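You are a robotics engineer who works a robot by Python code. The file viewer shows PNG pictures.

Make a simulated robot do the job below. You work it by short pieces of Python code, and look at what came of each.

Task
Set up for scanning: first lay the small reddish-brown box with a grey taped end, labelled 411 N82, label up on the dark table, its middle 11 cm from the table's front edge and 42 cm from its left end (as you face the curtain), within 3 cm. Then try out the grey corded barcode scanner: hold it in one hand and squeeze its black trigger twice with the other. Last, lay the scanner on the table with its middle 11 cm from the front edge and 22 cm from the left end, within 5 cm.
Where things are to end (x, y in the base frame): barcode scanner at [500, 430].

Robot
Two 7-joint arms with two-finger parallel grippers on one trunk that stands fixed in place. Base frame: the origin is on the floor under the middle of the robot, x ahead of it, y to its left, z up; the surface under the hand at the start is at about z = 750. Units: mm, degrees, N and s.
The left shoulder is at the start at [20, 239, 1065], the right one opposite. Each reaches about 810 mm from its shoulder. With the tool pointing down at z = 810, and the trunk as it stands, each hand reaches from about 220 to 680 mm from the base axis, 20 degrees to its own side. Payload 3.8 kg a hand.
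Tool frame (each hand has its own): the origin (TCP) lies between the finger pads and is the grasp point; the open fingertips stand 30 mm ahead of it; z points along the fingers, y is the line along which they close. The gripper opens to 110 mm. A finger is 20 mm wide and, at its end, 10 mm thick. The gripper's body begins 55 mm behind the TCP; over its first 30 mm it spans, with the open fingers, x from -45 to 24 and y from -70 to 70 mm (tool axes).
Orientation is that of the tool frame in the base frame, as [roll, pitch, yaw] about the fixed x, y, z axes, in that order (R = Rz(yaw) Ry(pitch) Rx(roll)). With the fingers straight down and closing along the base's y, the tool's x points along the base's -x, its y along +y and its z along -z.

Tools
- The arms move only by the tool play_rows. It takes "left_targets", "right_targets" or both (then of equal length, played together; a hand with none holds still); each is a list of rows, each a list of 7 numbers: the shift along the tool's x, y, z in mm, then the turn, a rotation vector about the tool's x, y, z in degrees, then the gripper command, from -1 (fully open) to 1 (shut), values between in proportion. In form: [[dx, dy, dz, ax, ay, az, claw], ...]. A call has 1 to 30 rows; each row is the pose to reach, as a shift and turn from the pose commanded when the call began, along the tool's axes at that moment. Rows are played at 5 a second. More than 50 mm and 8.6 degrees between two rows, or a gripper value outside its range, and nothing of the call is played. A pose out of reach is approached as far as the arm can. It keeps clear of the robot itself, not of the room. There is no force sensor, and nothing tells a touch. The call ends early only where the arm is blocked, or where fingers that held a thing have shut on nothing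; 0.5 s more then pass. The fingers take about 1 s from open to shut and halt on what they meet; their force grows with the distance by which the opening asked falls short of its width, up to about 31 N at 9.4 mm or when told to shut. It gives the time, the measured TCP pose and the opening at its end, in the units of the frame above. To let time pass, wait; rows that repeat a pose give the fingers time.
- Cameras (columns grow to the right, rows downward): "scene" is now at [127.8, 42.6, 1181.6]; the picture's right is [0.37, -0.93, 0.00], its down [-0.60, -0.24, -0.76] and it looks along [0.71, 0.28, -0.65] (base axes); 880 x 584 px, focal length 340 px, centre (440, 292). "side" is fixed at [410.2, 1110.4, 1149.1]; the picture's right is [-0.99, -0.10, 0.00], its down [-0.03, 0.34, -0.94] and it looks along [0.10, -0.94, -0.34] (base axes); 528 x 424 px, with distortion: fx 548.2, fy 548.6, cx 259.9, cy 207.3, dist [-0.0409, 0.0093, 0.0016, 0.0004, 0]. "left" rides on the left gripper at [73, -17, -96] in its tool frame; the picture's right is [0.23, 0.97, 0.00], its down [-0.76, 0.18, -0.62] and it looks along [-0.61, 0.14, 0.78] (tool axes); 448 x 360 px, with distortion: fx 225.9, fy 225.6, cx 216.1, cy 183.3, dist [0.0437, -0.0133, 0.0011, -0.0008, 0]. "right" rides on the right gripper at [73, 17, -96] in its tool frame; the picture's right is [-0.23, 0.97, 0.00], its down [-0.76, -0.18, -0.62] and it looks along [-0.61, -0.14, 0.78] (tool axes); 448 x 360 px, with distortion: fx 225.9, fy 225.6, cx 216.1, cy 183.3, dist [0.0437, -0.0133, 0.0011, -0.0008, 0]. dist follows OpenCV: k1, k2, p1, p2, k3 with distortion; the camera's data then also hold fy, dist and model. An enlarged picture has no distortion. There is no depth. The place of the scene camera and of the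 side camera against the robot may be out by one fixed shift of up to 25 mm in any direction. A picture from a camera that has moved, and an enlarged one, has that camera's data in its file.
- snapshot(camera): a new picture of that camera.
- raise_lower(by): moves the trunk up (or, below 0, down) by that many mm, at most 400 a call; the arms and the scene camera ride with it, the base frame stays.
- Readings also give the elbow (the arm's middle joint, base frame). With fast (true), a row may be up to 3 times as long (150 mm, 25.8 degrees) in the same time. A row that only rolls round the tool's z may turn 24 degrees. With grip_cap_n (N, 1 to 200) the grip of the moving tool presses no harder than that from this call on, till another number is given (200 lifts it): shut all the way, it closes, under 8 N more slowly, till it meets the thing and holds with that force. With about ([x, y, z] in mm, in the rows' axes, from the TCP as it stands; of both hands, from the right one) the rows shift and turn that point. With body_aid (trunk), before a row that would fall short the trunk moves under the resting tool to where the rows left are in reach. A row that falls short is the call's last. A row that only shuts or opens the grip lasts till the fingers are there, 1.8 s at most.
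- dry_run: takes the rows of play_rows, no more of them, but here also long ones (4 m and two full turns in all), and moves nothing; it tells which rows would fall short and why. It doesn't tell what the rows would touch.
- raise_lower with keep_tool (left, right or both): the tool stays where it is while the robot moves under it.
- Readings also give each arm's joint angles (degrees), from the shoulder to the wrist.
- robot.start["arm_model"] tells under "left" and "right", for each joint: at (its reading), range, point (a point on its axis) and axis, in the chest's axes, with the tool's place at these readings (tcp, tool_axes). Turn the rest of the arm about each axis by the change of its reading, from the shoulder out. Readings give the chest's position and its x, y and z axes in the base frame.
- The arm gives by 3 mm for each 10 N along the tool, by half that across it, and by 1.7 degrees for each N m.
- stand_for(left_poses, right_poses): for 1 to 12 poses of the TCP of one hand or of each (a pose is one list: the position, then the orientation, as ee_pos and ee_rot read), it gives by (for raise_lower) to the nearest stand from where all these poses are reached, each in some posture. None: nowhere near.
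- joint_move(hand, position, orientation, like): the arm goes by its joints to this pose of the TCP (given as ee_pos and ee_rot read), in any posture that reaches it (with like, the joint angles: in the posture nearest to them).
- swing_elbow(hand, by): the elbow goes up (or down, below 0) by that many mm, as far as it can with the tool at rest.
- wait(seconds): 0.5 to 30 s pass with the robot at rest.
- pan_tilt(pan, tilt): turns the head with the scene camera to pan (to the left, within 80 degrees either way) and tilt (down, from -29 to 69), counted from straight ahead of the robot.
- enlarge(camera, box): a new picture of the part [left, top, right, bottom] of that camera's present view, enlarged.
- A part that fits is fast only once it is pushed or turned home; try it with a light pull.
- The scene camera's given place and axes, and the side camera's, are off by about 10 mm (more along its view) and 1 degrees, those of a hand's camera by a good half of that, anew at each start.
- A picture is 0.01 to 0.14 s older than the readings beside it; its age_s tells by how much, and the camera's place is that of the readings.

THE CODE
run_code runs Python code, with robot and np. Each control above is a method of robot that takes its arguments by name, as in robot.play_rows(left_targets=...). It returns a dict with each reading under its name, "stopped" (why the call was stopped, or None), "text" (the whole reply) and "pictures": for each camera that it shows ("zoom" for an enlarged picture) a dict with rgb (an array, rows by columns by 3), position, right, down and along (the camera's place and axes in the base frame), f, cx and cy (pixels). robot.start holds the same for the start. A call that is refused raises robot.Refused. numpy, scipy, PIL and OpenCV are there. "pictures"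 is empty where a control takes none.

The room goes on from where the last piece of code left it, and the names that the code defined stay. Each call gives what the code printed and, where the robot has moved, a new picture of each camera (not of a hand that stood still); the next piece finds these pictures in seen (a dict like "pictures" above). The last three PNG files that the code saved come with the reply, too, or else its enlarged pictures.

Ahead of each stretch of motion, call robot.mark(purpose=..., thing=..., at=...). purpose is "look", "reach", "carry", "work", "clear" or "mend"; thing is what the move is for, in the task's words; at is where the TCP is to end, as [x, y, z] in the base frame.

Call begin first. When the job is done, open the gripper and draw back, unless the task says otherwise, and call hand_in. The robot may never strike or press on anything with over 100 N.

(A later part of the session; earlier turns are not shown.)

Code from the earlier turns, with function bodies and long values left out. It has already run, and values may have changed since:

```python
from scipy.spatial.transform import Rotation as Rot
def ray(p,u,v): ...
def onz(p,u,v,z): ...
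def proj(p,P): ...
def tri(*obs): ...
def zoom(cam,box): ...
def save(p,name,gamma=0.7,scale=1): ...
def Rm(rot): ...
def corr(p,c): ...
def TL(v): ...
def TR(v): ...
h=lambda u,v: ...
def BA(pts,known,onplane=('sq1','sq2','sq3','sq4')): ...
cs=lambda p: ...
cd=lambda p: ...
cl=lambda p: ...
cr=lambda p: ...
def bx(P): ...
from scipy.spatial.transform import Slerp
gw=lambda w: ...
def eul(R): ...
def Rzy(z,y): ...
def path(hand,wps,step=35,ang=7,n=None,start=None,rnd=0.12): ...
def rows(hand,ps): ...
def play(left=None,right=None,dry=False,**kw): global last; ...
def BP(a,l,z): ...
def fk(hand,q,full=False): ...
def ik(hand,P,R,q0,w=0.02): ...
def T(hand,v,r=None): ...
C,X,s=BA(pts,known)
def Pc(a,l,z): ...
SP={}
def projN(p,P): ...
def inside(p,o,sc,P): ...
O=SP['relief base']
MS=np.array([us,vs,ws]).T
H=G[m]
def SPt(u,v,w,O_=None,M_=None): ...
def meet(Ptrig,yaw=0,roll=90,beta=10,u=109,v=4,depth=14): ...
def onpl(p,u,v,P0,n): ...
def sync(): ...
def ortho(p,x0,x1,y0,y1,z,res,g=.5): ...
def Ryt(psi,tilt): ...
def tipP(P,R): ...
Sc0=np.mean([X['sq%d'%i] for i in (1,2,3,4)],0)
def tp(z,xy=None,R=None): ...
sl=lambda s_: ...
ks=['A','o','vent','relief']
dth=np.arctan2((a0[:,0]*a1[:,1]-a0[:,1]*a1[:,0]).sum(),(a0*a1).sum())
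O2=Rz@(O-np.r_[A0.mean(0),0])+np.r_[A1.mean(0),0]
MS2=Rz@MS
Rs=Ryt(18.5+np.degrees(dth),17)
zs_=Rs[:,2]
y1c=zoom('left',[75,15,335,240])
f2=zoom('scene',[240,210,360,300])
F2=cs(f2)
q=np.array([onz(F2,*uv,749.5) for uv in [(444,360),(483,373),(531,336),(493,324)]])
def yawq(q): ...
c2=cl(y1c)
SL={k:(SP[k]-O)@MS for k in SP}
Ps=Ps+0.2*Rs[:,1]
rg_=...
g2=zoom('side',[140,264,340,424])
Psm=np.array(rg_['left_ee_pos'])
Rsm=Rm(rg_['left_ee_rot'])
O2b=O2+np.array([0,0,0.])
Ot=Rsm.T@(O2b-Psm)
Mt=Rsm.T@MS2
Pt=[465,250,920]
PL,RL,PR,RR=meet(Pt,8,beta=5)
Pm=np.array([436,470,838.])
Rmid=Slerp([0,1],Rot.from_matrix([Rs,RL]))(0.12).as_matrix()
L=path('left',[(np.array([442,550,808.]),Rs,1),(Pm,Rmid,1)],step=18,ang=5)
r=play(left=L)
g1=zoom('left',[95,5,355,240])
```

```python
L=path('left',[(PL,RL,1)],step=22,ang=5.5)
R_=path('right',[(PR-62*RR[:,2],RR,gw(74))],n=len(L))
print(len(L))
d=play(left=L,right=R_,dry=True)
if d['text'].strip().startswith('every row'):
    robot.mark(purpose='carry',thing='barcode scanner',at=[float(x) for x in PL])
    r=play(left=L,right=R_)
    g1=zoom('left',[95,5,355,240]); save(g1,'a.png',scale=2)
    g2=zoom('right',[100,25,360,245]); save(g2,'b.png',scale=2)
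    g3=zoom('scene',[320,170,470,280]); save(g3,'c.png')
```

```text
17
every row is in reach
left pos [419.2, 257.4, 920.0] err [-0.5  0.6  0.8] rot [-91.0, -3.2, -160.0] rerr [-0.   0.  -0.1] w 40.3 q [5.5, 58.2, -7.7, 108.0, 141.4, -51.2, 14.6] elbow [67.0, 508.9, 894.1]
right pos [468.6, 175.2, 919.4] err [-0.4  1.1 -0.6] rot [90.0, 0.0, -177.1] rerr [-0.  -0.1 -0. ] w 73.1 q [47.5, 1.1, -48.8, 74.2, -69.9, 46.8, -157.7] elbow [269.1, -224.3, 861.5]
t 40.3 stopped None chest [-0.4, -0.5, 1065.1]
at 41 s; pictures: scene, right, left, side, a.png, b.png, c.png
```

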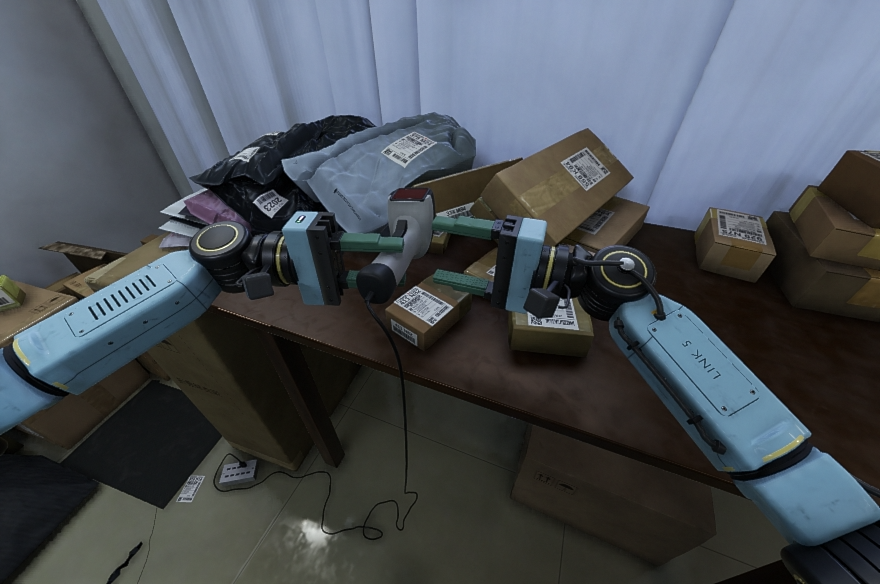

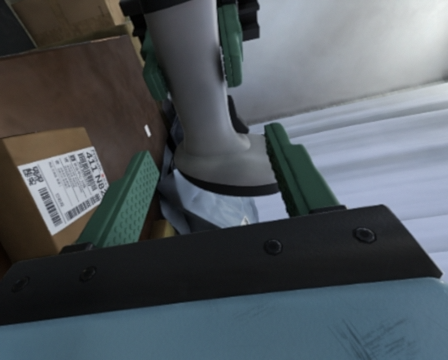

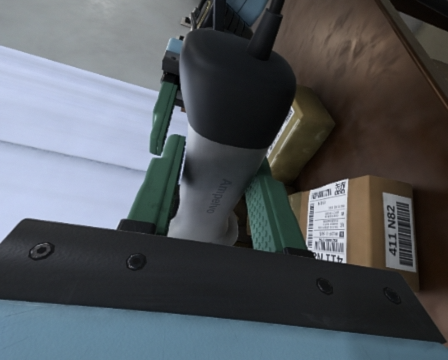

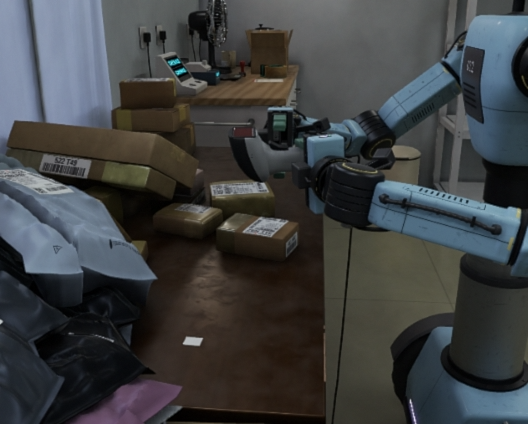

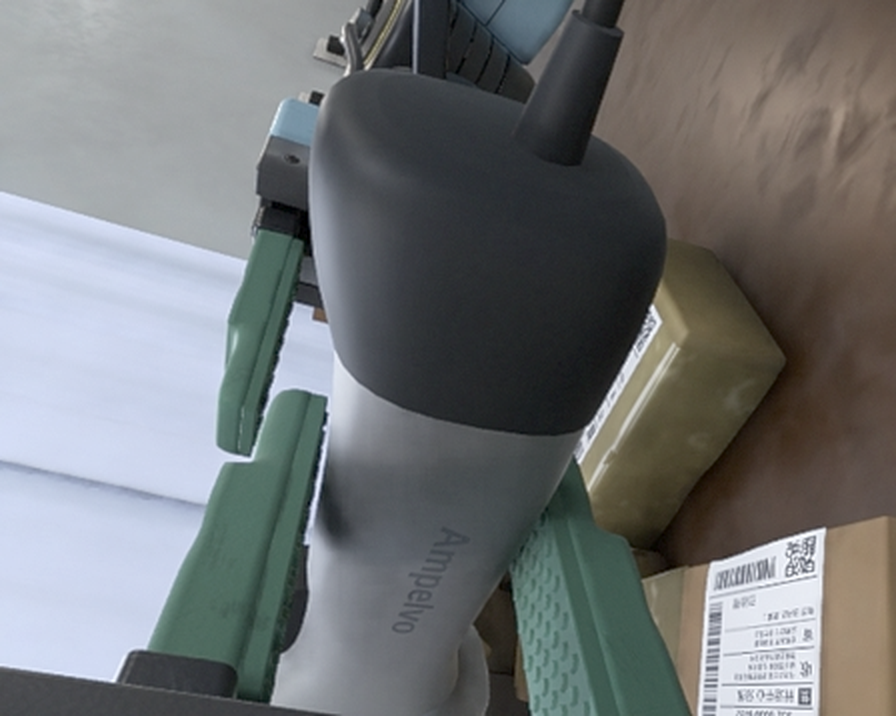

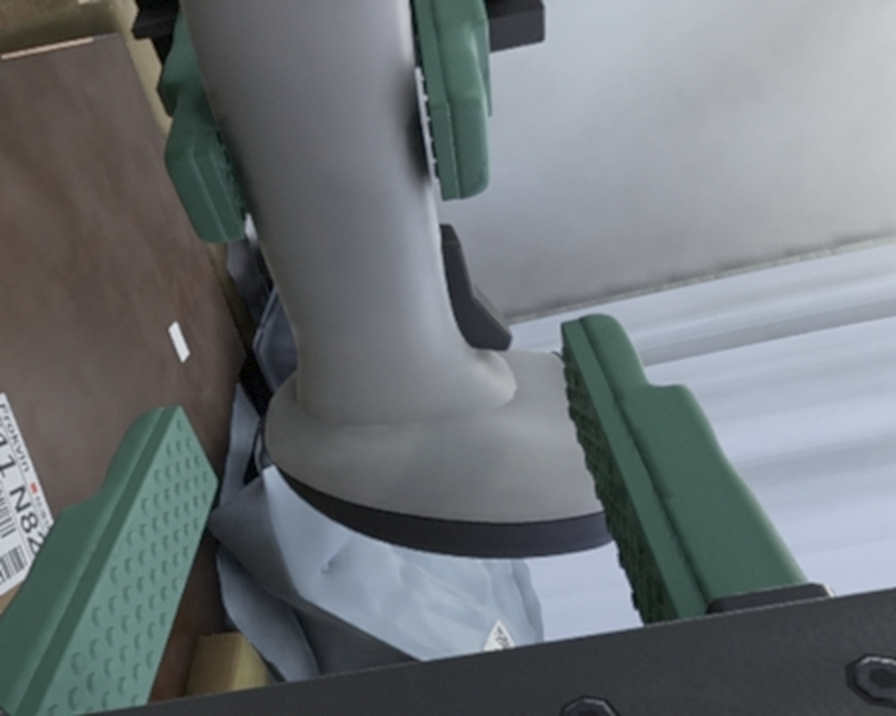

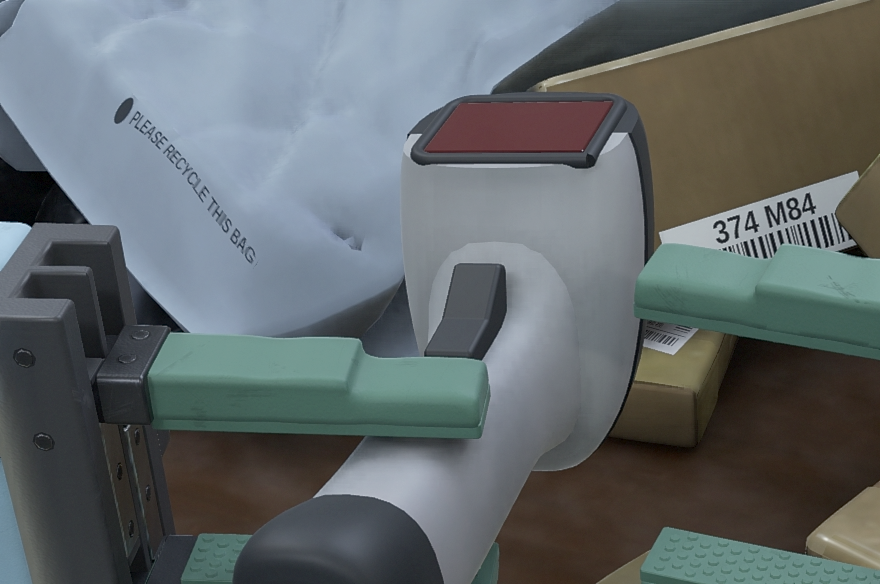

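```python
def scanpose(r=None):
    r=r or last;R=Rm(r['left_ee_rot']);return np.array(r['left_ee_pos'])+R@Ot,R@Mt
O3,M3=scanpose();sl_=lambda P:(P-O3)@M3
G2,G3=cr(g2),cs(g3)
RRm=Rm(last['right_ee_rot']);PRm=np.array(last['right_ee_pos']);rt=lambda P:RRm.T@(P-PRm)
for n,o in {'trig top near':[(G3,497,265),(G2,*h(511,342))],
 'trig knee near':[(G3,487,319),(G2,*h(472,290))],
 'Rf tip inner low':[(G3,636,317),(G2,*h(561,324))],
 'Lf tip inner low':[(G3,481,438),(G2,*h(434,125))],
 'Rf2 tip far':[(G3,665,528),(G2,*h(217,481))],
 'Rf2 tip near':[(G3,645,562),(G2,*h(181,406))]}.items():
    P,e=tri(*o);print(n,sl_(P),rt(P),e)
for uv in [(452,226),(470,282),(512,336),(436,200),(445,290),(250,215),(270,280),(292,345),(298,372),(555,353)]:
    P=onpl(G2,*h(*uv),O3,M3[:,2]);print(uv,sl_(P),rt(P))
print('chin',sl_(onpl(G3,505,165,O3+M3@np.array([0,-45,0]),M3[:,1])))
print('R tcp',sl_(PRm),'tips',sl_(T('right',[10,36.5,30])),sl_(T('right',[-10,36.5,30])),'L tip',sl_(T('left',[10,-20,30])),sl_(T('left',[-10,-20,30])))
```

```text
trig top near [122.5 -25.2  -3.6] [-13.5  30.4  73.1] [0.4, 0.4]
trig knee near [106.2 -18.7  -5.5] [ 2.5 24.  69.8] [0.5, 0.5]
Rf tip inner low [ 94.4 -32.3 -46.6] [10.7 37.6 27.7] [0.1, 0.1]
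Lf tip inner low [ 64.7 -15.7 -18.3] [42.8 21.  53.3] [1.4, 1.4]
Rf2 tip far [112.   40.2 -48.6] [ -7.  -35.   27.3] [0.6, 0.6]
Rf2 tip near [ 94.2  39.2 -47.7] [ 10.9 -33.9  26.7] [0.3, 0.3]
(452, 226) [ 92.5 -16.5   0. ] [16.7 21.8 74. ]
(470, 282) [106.6 -18.2   0. ] [ 2.6 23.5 75.3]
(512, 336) [123.4 -26.1  -0. ] [-14.1  31.4  76.7]
(436, 200) [ 86.  -14.1  -0. ] [23.2 19.5 73.4]
(445, 290) [107.2 -12.1  -0. ] [ 2.  17.4 75.3]
(250, 215) [79.6 26.4  0. ] [ 29.6 -21.   72.9]
(270, 280) [95.  27.3  0. ] [ 14.2 -22.   74.3]
(292, 345) [112.7  28.    0. ] [ -3.4 -22.7  75.8]
(298, 372) [120.6  29.    0. ] [-11.2 -23.8  76.5]
(555, 353) [130.9 -36.2  -0. ] [-21.6  41.4  77.4]
chin [135.9 -45.   -2.5]
R tcp [102.6   5.3 -75.2] tips [ 95.2 -31.2 -44.4] [115.2 -31.2 -46.2] L tip [ 62.7 -15.3 -18.5] [ 82.2 -14.2 -14.3]
at 41 s; pictures: none, as the robot has not moved
```

```python
Pq=SPt(108,3.3,0,O3,M3)-16*RR[:,2]
robot.mark(purpose='reach',thing='black trigger of the barcode scanner',at=[float(x) for x in Pq])
r=play(right=path('right',[(Pq,RR,gw(68))],n=6))
print(sl_(np.array(r['right_ee_pos'])),r['left_ee_pos'],r['left_width'])
def views():
    g2=zoom('right',[120,70,340,245]); save(g2,'a.png',scale=2)
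    g3=zoom('scene',[340,170,490,280]); save(g3,'b.png')
    g4=zoom('side',[210,100,320,190]); save(g4,'c.png',scale=1.5)
    return g2,g3,g4
v0=views()
```

```text
right pos [464.0, 236.0, 922.4] err [-0.4  1.5  1. ] rot [90.1, -0.1, -177.0] rerr [0.1 0.  0.1] w 66.7 q [49.9, -7.9, -50.5, 65.1, -71.2, 44.2, -160.1] elbow [274.3, -173.7, 876.0]
t 42.7 stopped None chest [-0.4, -0.4, 1065.1]
[106.5   2.3 -14.4] [419.2, 257.6, 919.9] 40.3
at 43 s; pictures: scene, right, side, a.png, b.png, c.png
```

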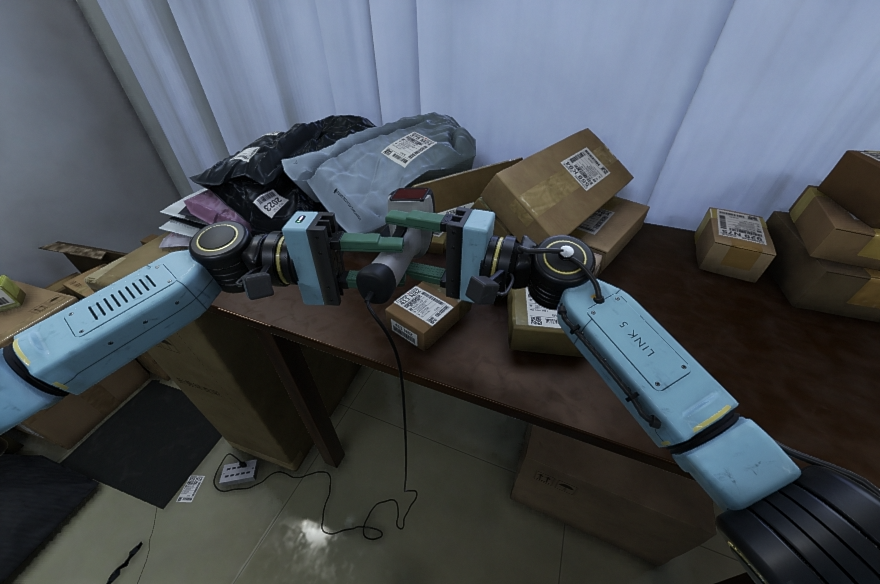

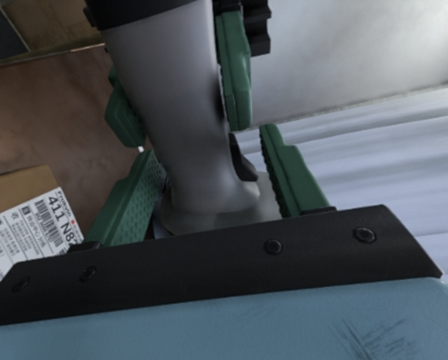

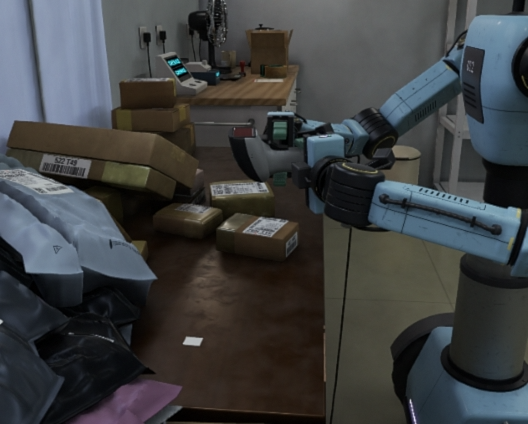

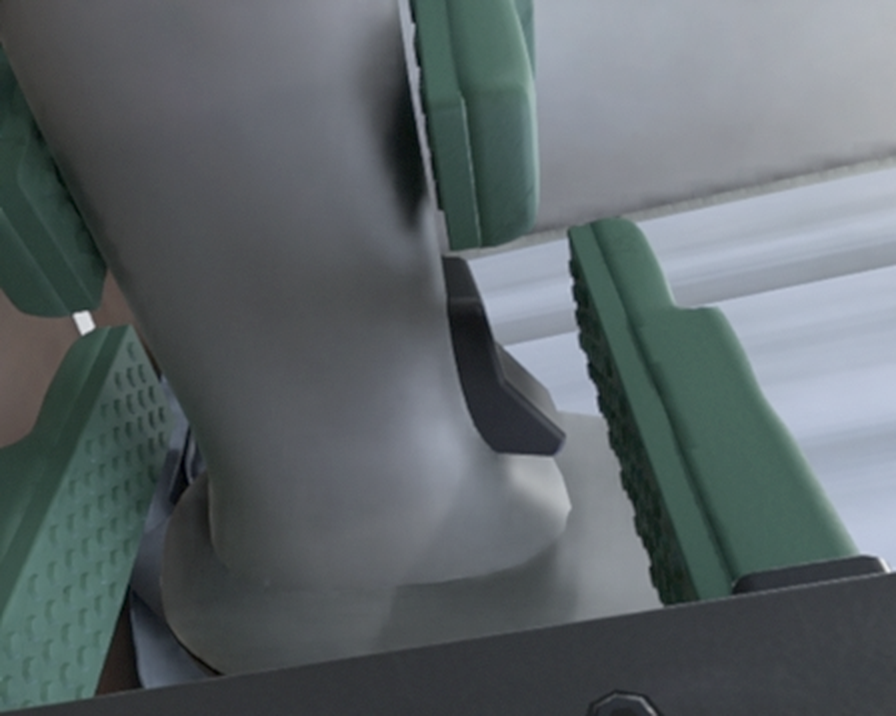

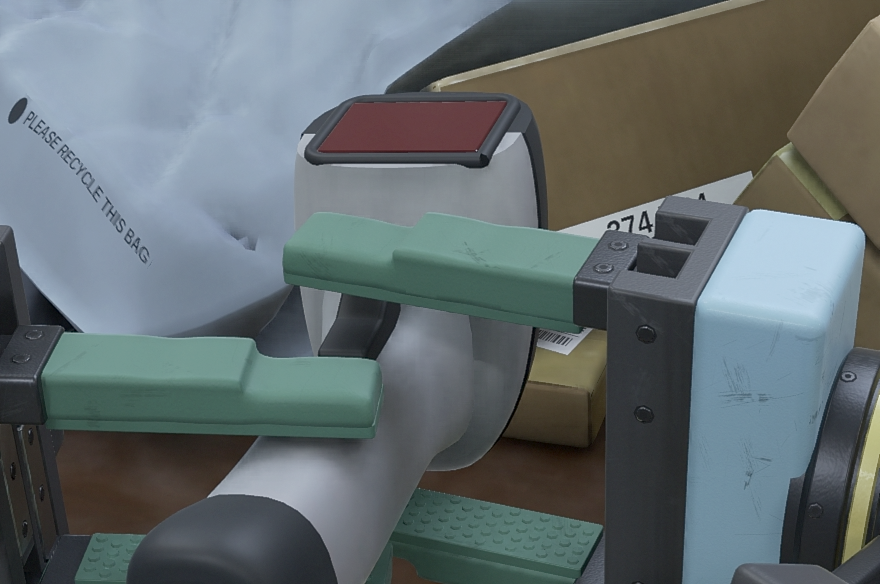

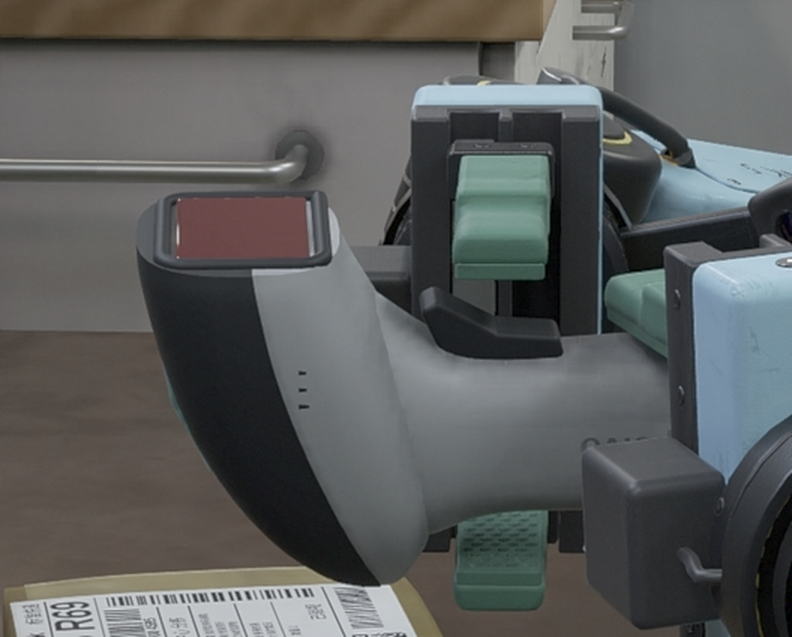

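```python
Pq2=Pq+M3@np.array([2.5,1.3,0])
robot.mark(purpose='work',thing='black trigger of the barcode scanner',at=[float(x) for x in Pq2])
r=play(right=[(Pq2,RR,gw(60)),(Pq2,RR,1.0)],grip_cap_n=18)
print(sl_(np.array(r['right_ee_pos'])),r['left_ee_pos'],r['left_ee_rot'],r['left_width'])
v1=views()
```

```text
right pos [465.1, 235.6, 919.9] err [-1.7  0.8 -0.2] rot [90.1, 0.1, -176.9] rerr [ 0.1  0.1 -0.1] w 49.1 q [50.0, -8.2, -50.2, 64.3, -71.0, 44.6, -161.0] elbow [275.2, -172.0, 877.0]
t 43.7 stopped None chest [-0.4, -0.5, 1065.1]
[107.5   4.8 -14.9] [419.5, 257.6, 920.0] [-91.1, -3.1, -159.9] 40.3
at 44 s; pictures: scene, right, side, a.png, b.png, c.png
```

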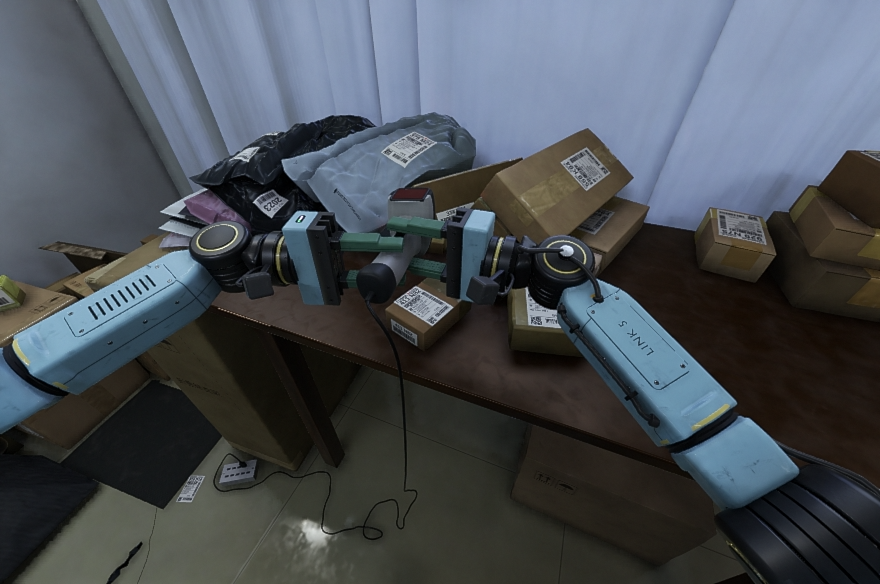

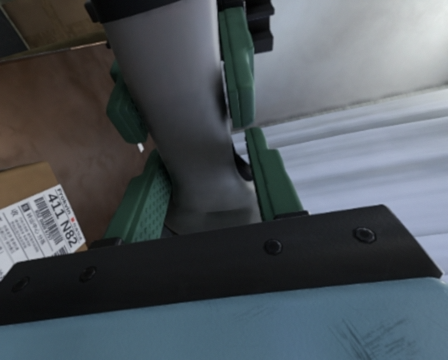

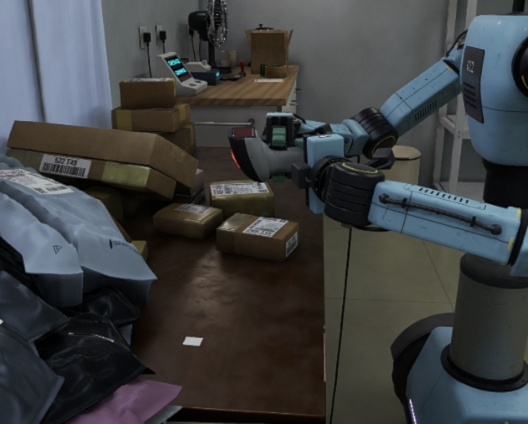

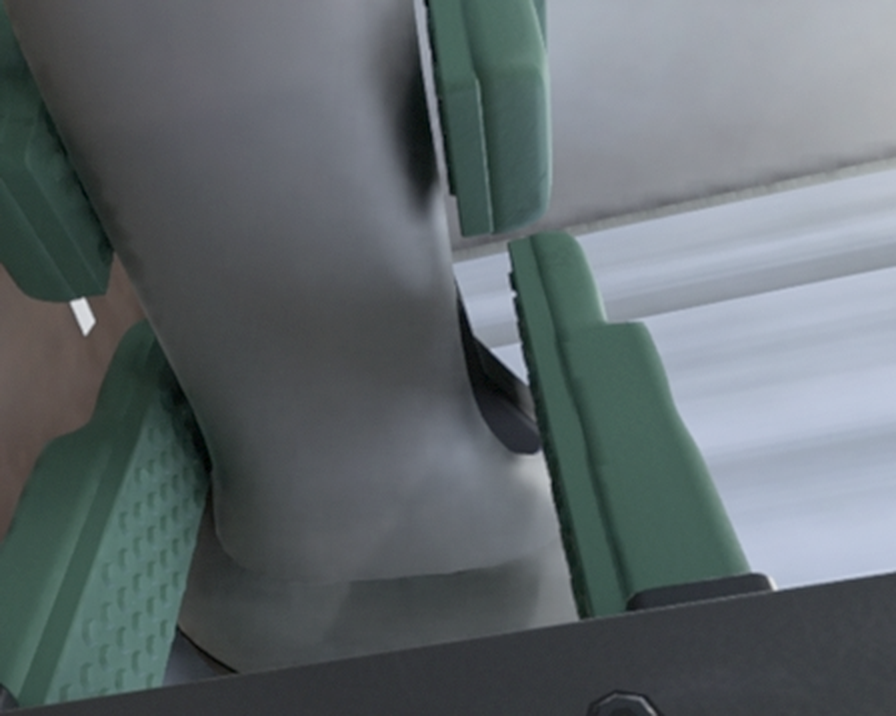

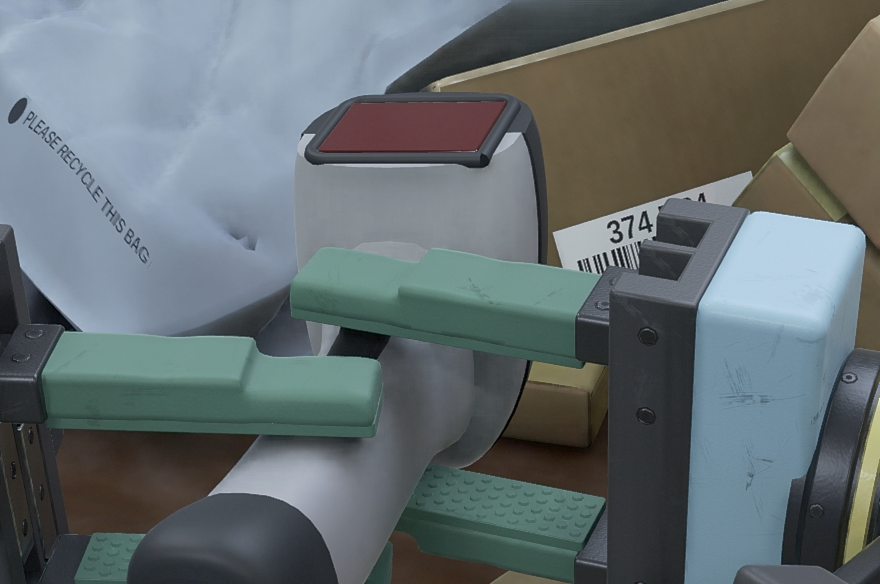

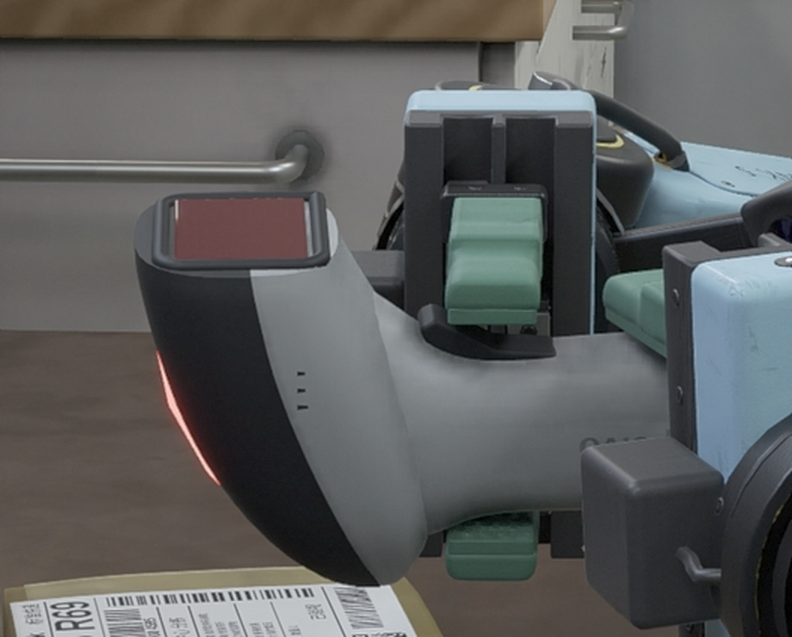

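```python
r=play(right=[(Pq2,RR,gw(65))])
print(r['left_ee_pos'],r['left_width'])
g4=zoom('side',[210,100,320,190]); save(g4,'c.png',scale=1.5)
```

```text
right pos [467.5, 236.4, 919.6] err [ 0.7  1.6 -0.5] rot [90.3, 0.2, -177.0] rerr [ 0.3 -0.  -0.2] w 65.1 q [50.2, -8.3, -50.1, 63.8, -70.9, 44.8, -161.3] elbow [277.4, -168.3, 878.5]
t 44.3 stopped None chest [-0.4, -0.6, 1065.1]
[419.2, 257.4, 920.0] 40.3
at 44 s; pictures: scene, right, side, c.png
```

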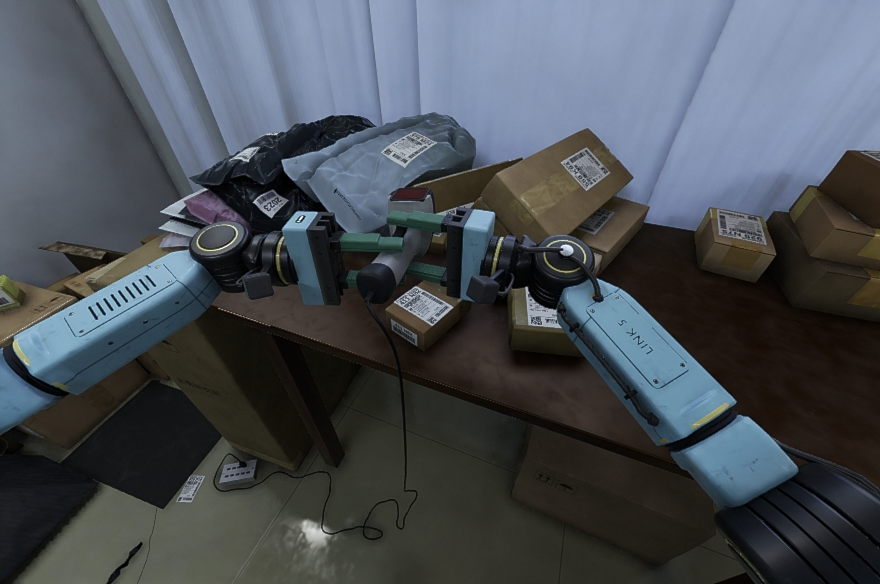

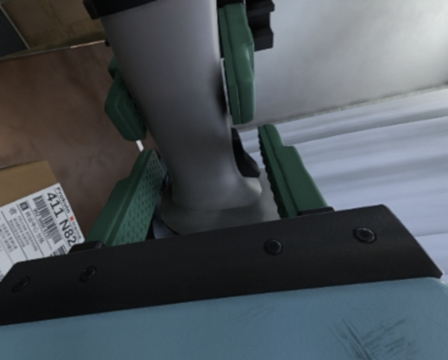

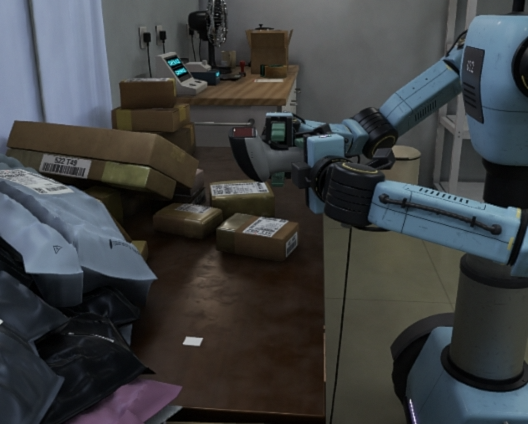

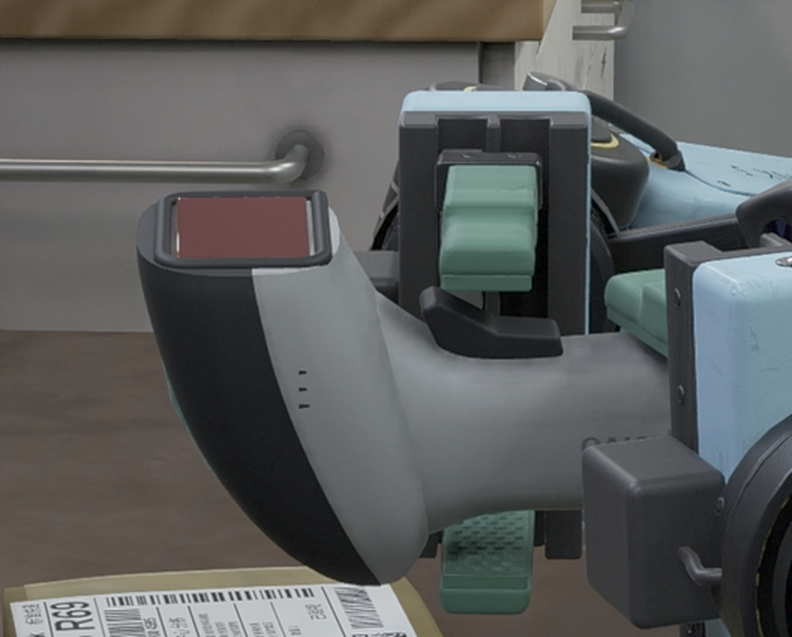

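```python
r=play(right=[(Pq2,RR,1.0)],grip_cap_n=18)
print(r['left_ee_pos'],r['left_width'])
g4=zoom('side',[210,100,320,190]); save(g4,'c.png',scale=1.5)
g1=zoom('left',[95,5,355,240]); save(g1,'a.png',scale=2)
```

```text
right pos [465.3, 235.2, 920.7] err [-1.5  0.4  0.6] rot [90.1, 0.3, -176.9] rerr [ 0.1  0.1 -0.3] w 49.6 q [50.0, -8.2, -50.2, 64.2, -71.0, 44.7, -161.2] elbow [273.3, -170.7, 876.5]
t 45.5 stopped None chest [-0.4, -0.5, 1065.1]
[419.3, 257.6, 919.9] 40.3
at 46 s; pictures: scene, right, side, c.png, a.png
```

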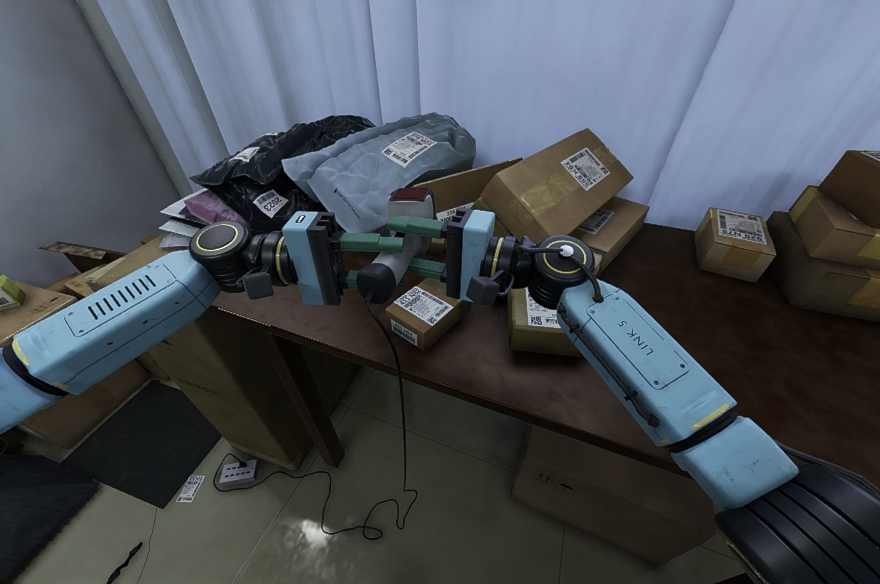

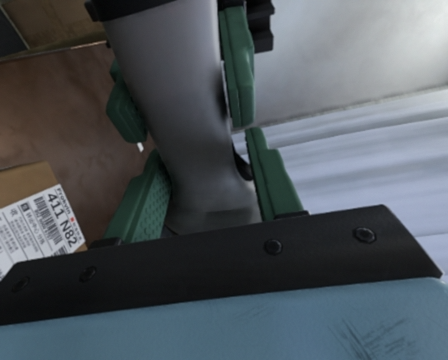

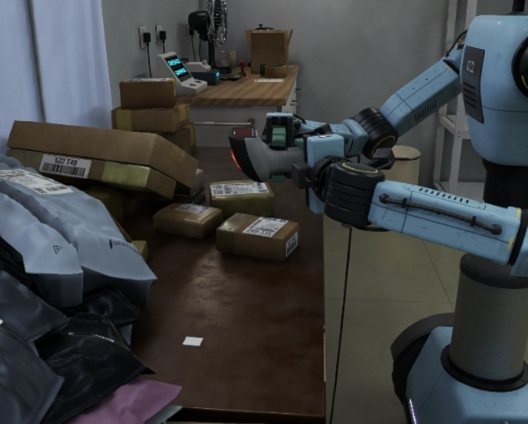

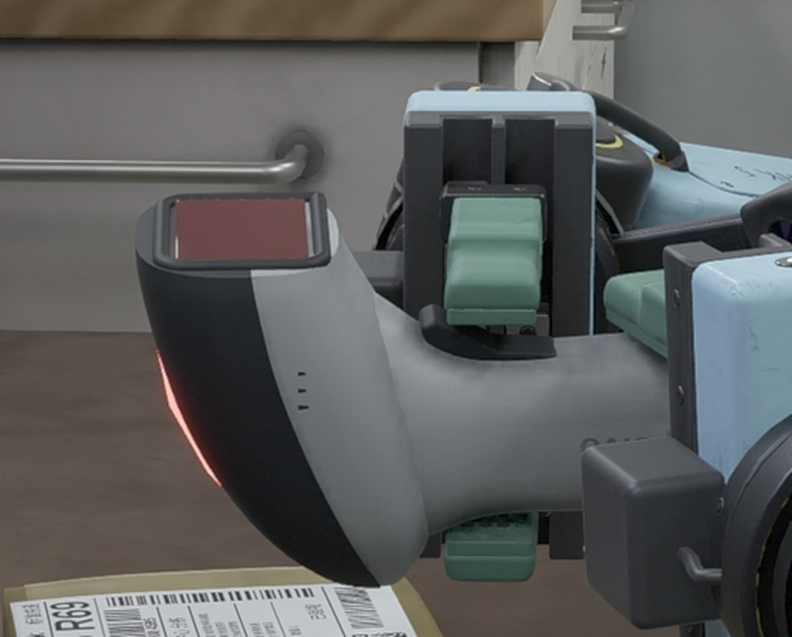

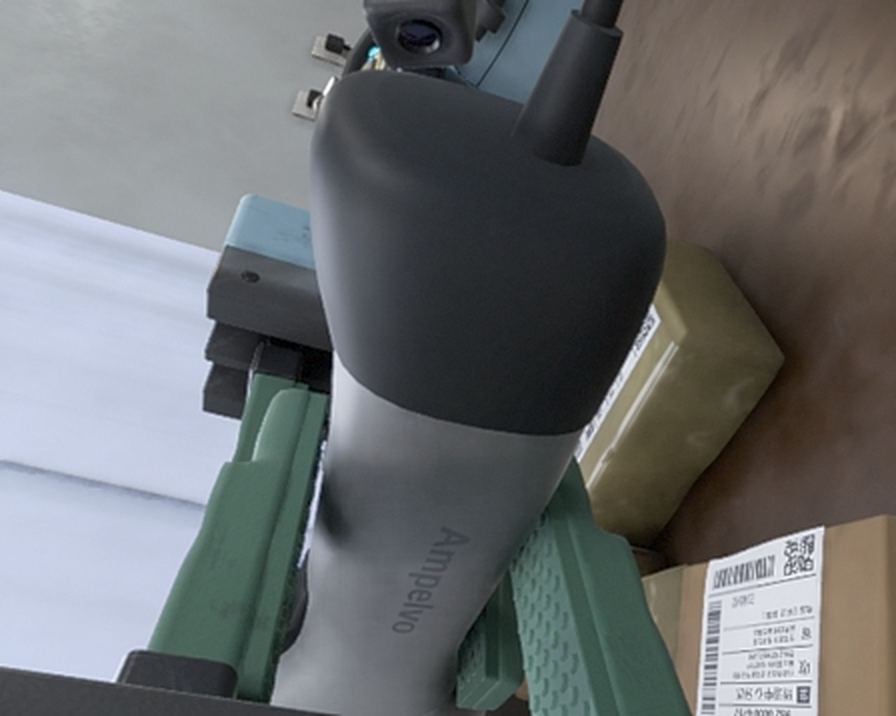

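```python
Pback=Pq2-140*RR[:,2]+np.array([-10,0,15])
robot.mark(purpose='clear',thing='black trigger of the barcode scanner',at=[float(x) for x in Pback])
r=play(right=[(Pq2,RR,gw(68))])
r=play(right=path('right',[(Pq-60*RR[:,2],RR,gw(68)),(Pback,RR,-1)],step=30,rnd=0.05))
Rzf=Rot.from_euler('z',5-15-np.degrees(dth),degrees=True).as_matrix()
Rf=Rzf@Rsm
mid_t=Ot+Mt@np.array([90,0,0.])
Pf=np.array([492,429,0.])-Rf@mid_t;Pf[2]=785.3;print(Pf,eul(Rf))
L=path('left',[(Pf+np.array([-16,-5,55]),Rf,1),(Pf+np.array([-1,0,7]),Rf,1)],step=22,ang=6,rnd=0.07)+[(Pf+[0,0,3],Rf,1),(Pf,Rf,1)]
Hs=H[::200]
for p,R,_ in L:
    W_=p+(Ot+Hs@Mt.T)@R.T;over=W_[W_[:,1]<300]
    print(p,'low',W_[:,2].min().round(),'over box',over[:,2].min().round() if len(over) else None,'xmax',W_[:,0].max().round())
d=play(left=L,dry=True)
if d['text'].strip().startswith('every row') and abs(r['left_width']-40.3)<1:
    robot.mark(purpose='carry',thing='barcode scanner',at=[float(x) for x in Pf])
    r=play(left=L)
    g1=zoom('left',[95,5,355,240]); save(g1,'a.png',scale=2)
    g4=zoom('side',[140,210,340,370]); save(g4,'c.png',scale=2)
```

```text
right pos [465.6, 235.2, 921.1] err [-1.2  0.4  1. ] rot [90.1, 0.0, -176.9] rerr [ 0.1  0.1 -0. ] w 68.6 q [50.1, -8.2, -50.2, 64.1, -70.9, 44.7, -161.0] elbow [273.3, -170.7, 876.5]
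t 46.7 stopped None chest [-0.4, -0.6, 1065.1]
right pos [464.0, 95.0, 934.1] err [-0.2  0.  -1. ] rot [90.0, -0.1, -176.9] rerr [0.  0.1 0.1] w 110.0 q [45.0, 12.4, -45.2, 86.0, -67.2, 50.2, -153.5] elbow [259.6, -287.3, 851.3]
t 48.6 stopped None chest [-0.4, -0.5, 1065.1]
[465.7 431.5 785.3] [-180.    17.  -171.7]
[420.6 261.8 916.9] low 873.0 over box 873.0 xmax 546.0
[422.3 271.3 912.5] low 867.0 over box 867.0 xmax 548.0
[424.2 282.4 907.3] low 861.0 over box 861.0 xmax 550.0
[426.2 293.5 902.2] low 856.0 over box 856.0 xmax 553.0
[428.2 304.6 897. ] low 851.0 over box 856.0 xmax 555.0
[430.1 315.7 891.8] low 846.0 over box 856.0 xmax 557.0
[432.1 326.8 886.7] low 841.0 over box 862.0 xmax 559.0
[434.1 338.  881.5] low 837.0 over box 867.0 xmax 562.0
[436.  349.1 876.3] low 834.0 over box None xmax 564.0
[438.  360.2 871.1] low 829.0 over box None xmax 566.0
[440.  371.3 866. ] low 824.0 over box None xmax 568.0
[441.9 382.4 860.8] low 819.0 over box None xmax 570.0
[443.9 393.5 855.6] low 815.0 over box None xmax 572.0
[445.9 404.7 850.5] low 811.0 over box None xmax 574.0
[448.  415.5 844.8] low 806.0 over box None xmax 576.0
[451.4 423.6 834.5] low 797.0 over box None xmax 580.0
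[456.5 428.5 818.7] low 782.0 over box None xmax 585.0
[461.8 430.5 801.5] low 765.0 over box None xmax 590.0
[464.7 431.5 792.3] low 755.0 over box None xmax 593.0
[465.7 431.5 788.3] low 751.0 over box None xmax 594.0
[465.7 431.5 785.3] low 748.0 over box None xmax 594.0
every row is in reach
left pos [465.9, 431.4, 787.5] err [ 0.2 -0.1  2.2] rot [-179.8, 17.1, -171.4] rerr [ 0.1 -0.1 -0.3] w 40.3 q [37.4, 65.8, -39.9, 100.4, 61.9, -79.1, 34.2] elbow [130.0, 527.2, 958.0]
t 53.2 stopped None chest [-0.4, 0.5, 1064.9]
at 53 s; pictures: scene, right, left, side, a.png, c.png
```

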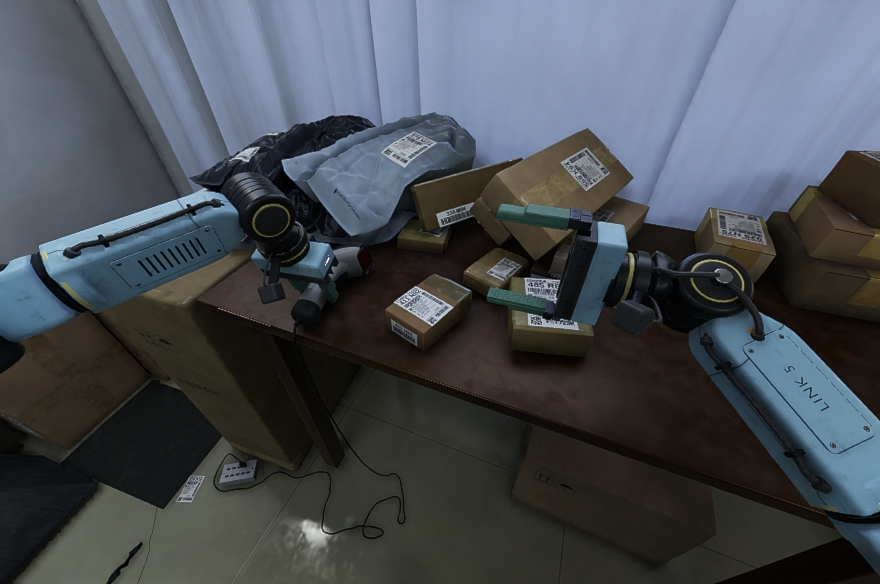

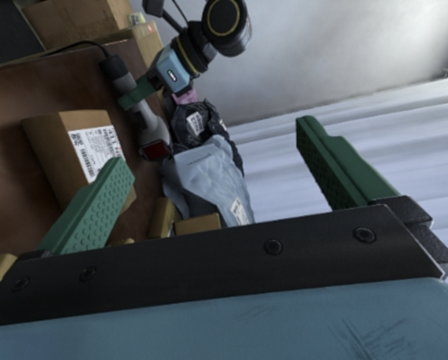

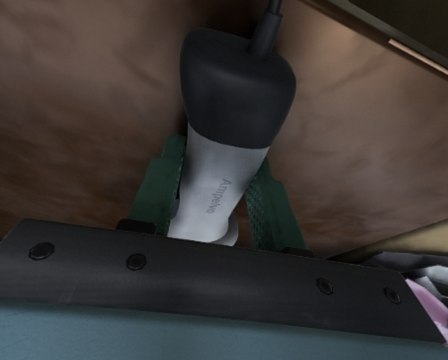

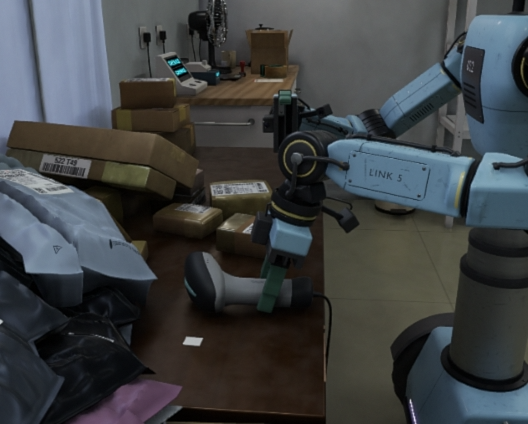

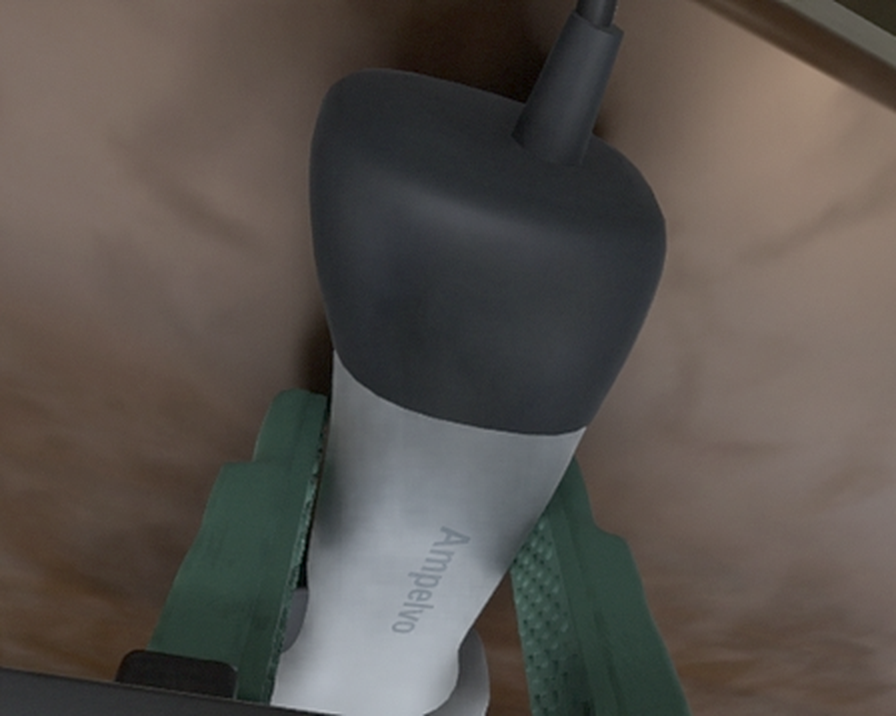

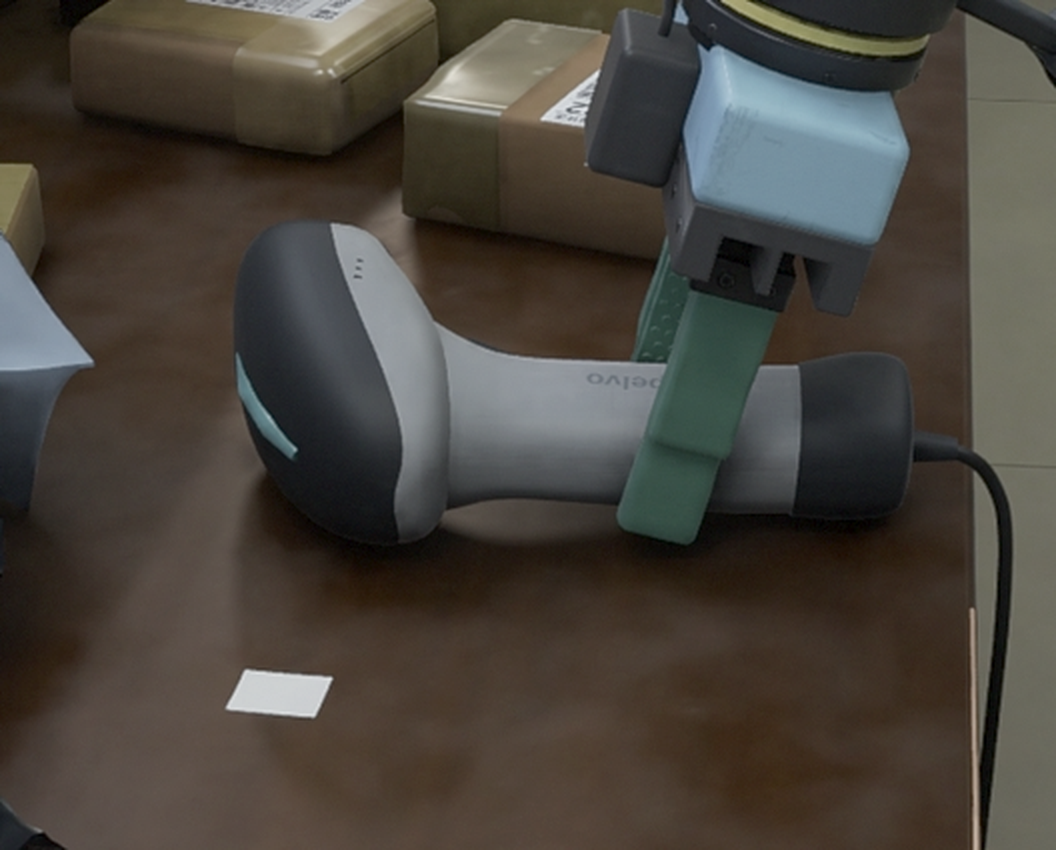

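```python
G4=cd(g4);q=np.array([onz(G4,*h(*uv),749.5) for uv in [(316,718),(333,677),(245,669),(226,711)]]);print('scrap',q.mean(0),q.mean(0)-Sc0,yawq(q))
Pend=Pf-150*Rf[:,2]
robot.mark(purpose='clear',thing='barcode scanner',at=[float(x) for x in Pend])
r=play(left=[(Pf,Rf,gw(68))])
r=play(left=path('left',[(Pend,Rf,-1)],step=32))
k1=zoom('scene',[270,225,490,365]); save(k1,'a.png')
k2=zoom('side',[140,195,340,355]); save(k2,'c.png',scale=2)
```

```text
scrap [554.5 529.5 749.5] [  7.7 -24.7   0. ] (np.float64(-3.05694258769772), np.float64(-1.3920829530102168))
left pos [465.7, 431.1, 785.7] err [-0.  -0.4  0.4] rot [-179.8, 17.1, -171.4] rerr [ 0.1 -0.1 -0.3] w 68.2 q [37.3, 65.7, -40.0, 100.4, 61.8, -78.9, 34.2] elbow [130.0, 527.2, 958.0]
t 54.0 stopped None chest [-0.4, 0.5, 1064.8]
left pos [421.2, 423.2, 929.9] err [-1.1 -2.   1.2] rot [-179.7, 17.2, -172.0] rerr [ 0.4 -0.2  0.2] w 110.1 q [47.0, 74.1, -31.4, 113.2, 75.3, -96.0, 38.4] elbow [116.0, 545.7, 1012.7]
t 55.9 stopped None chest [-0.4, 0.5, 1064.8]
at 56 s; pictures: scene, left, side, a.png, c.png
```

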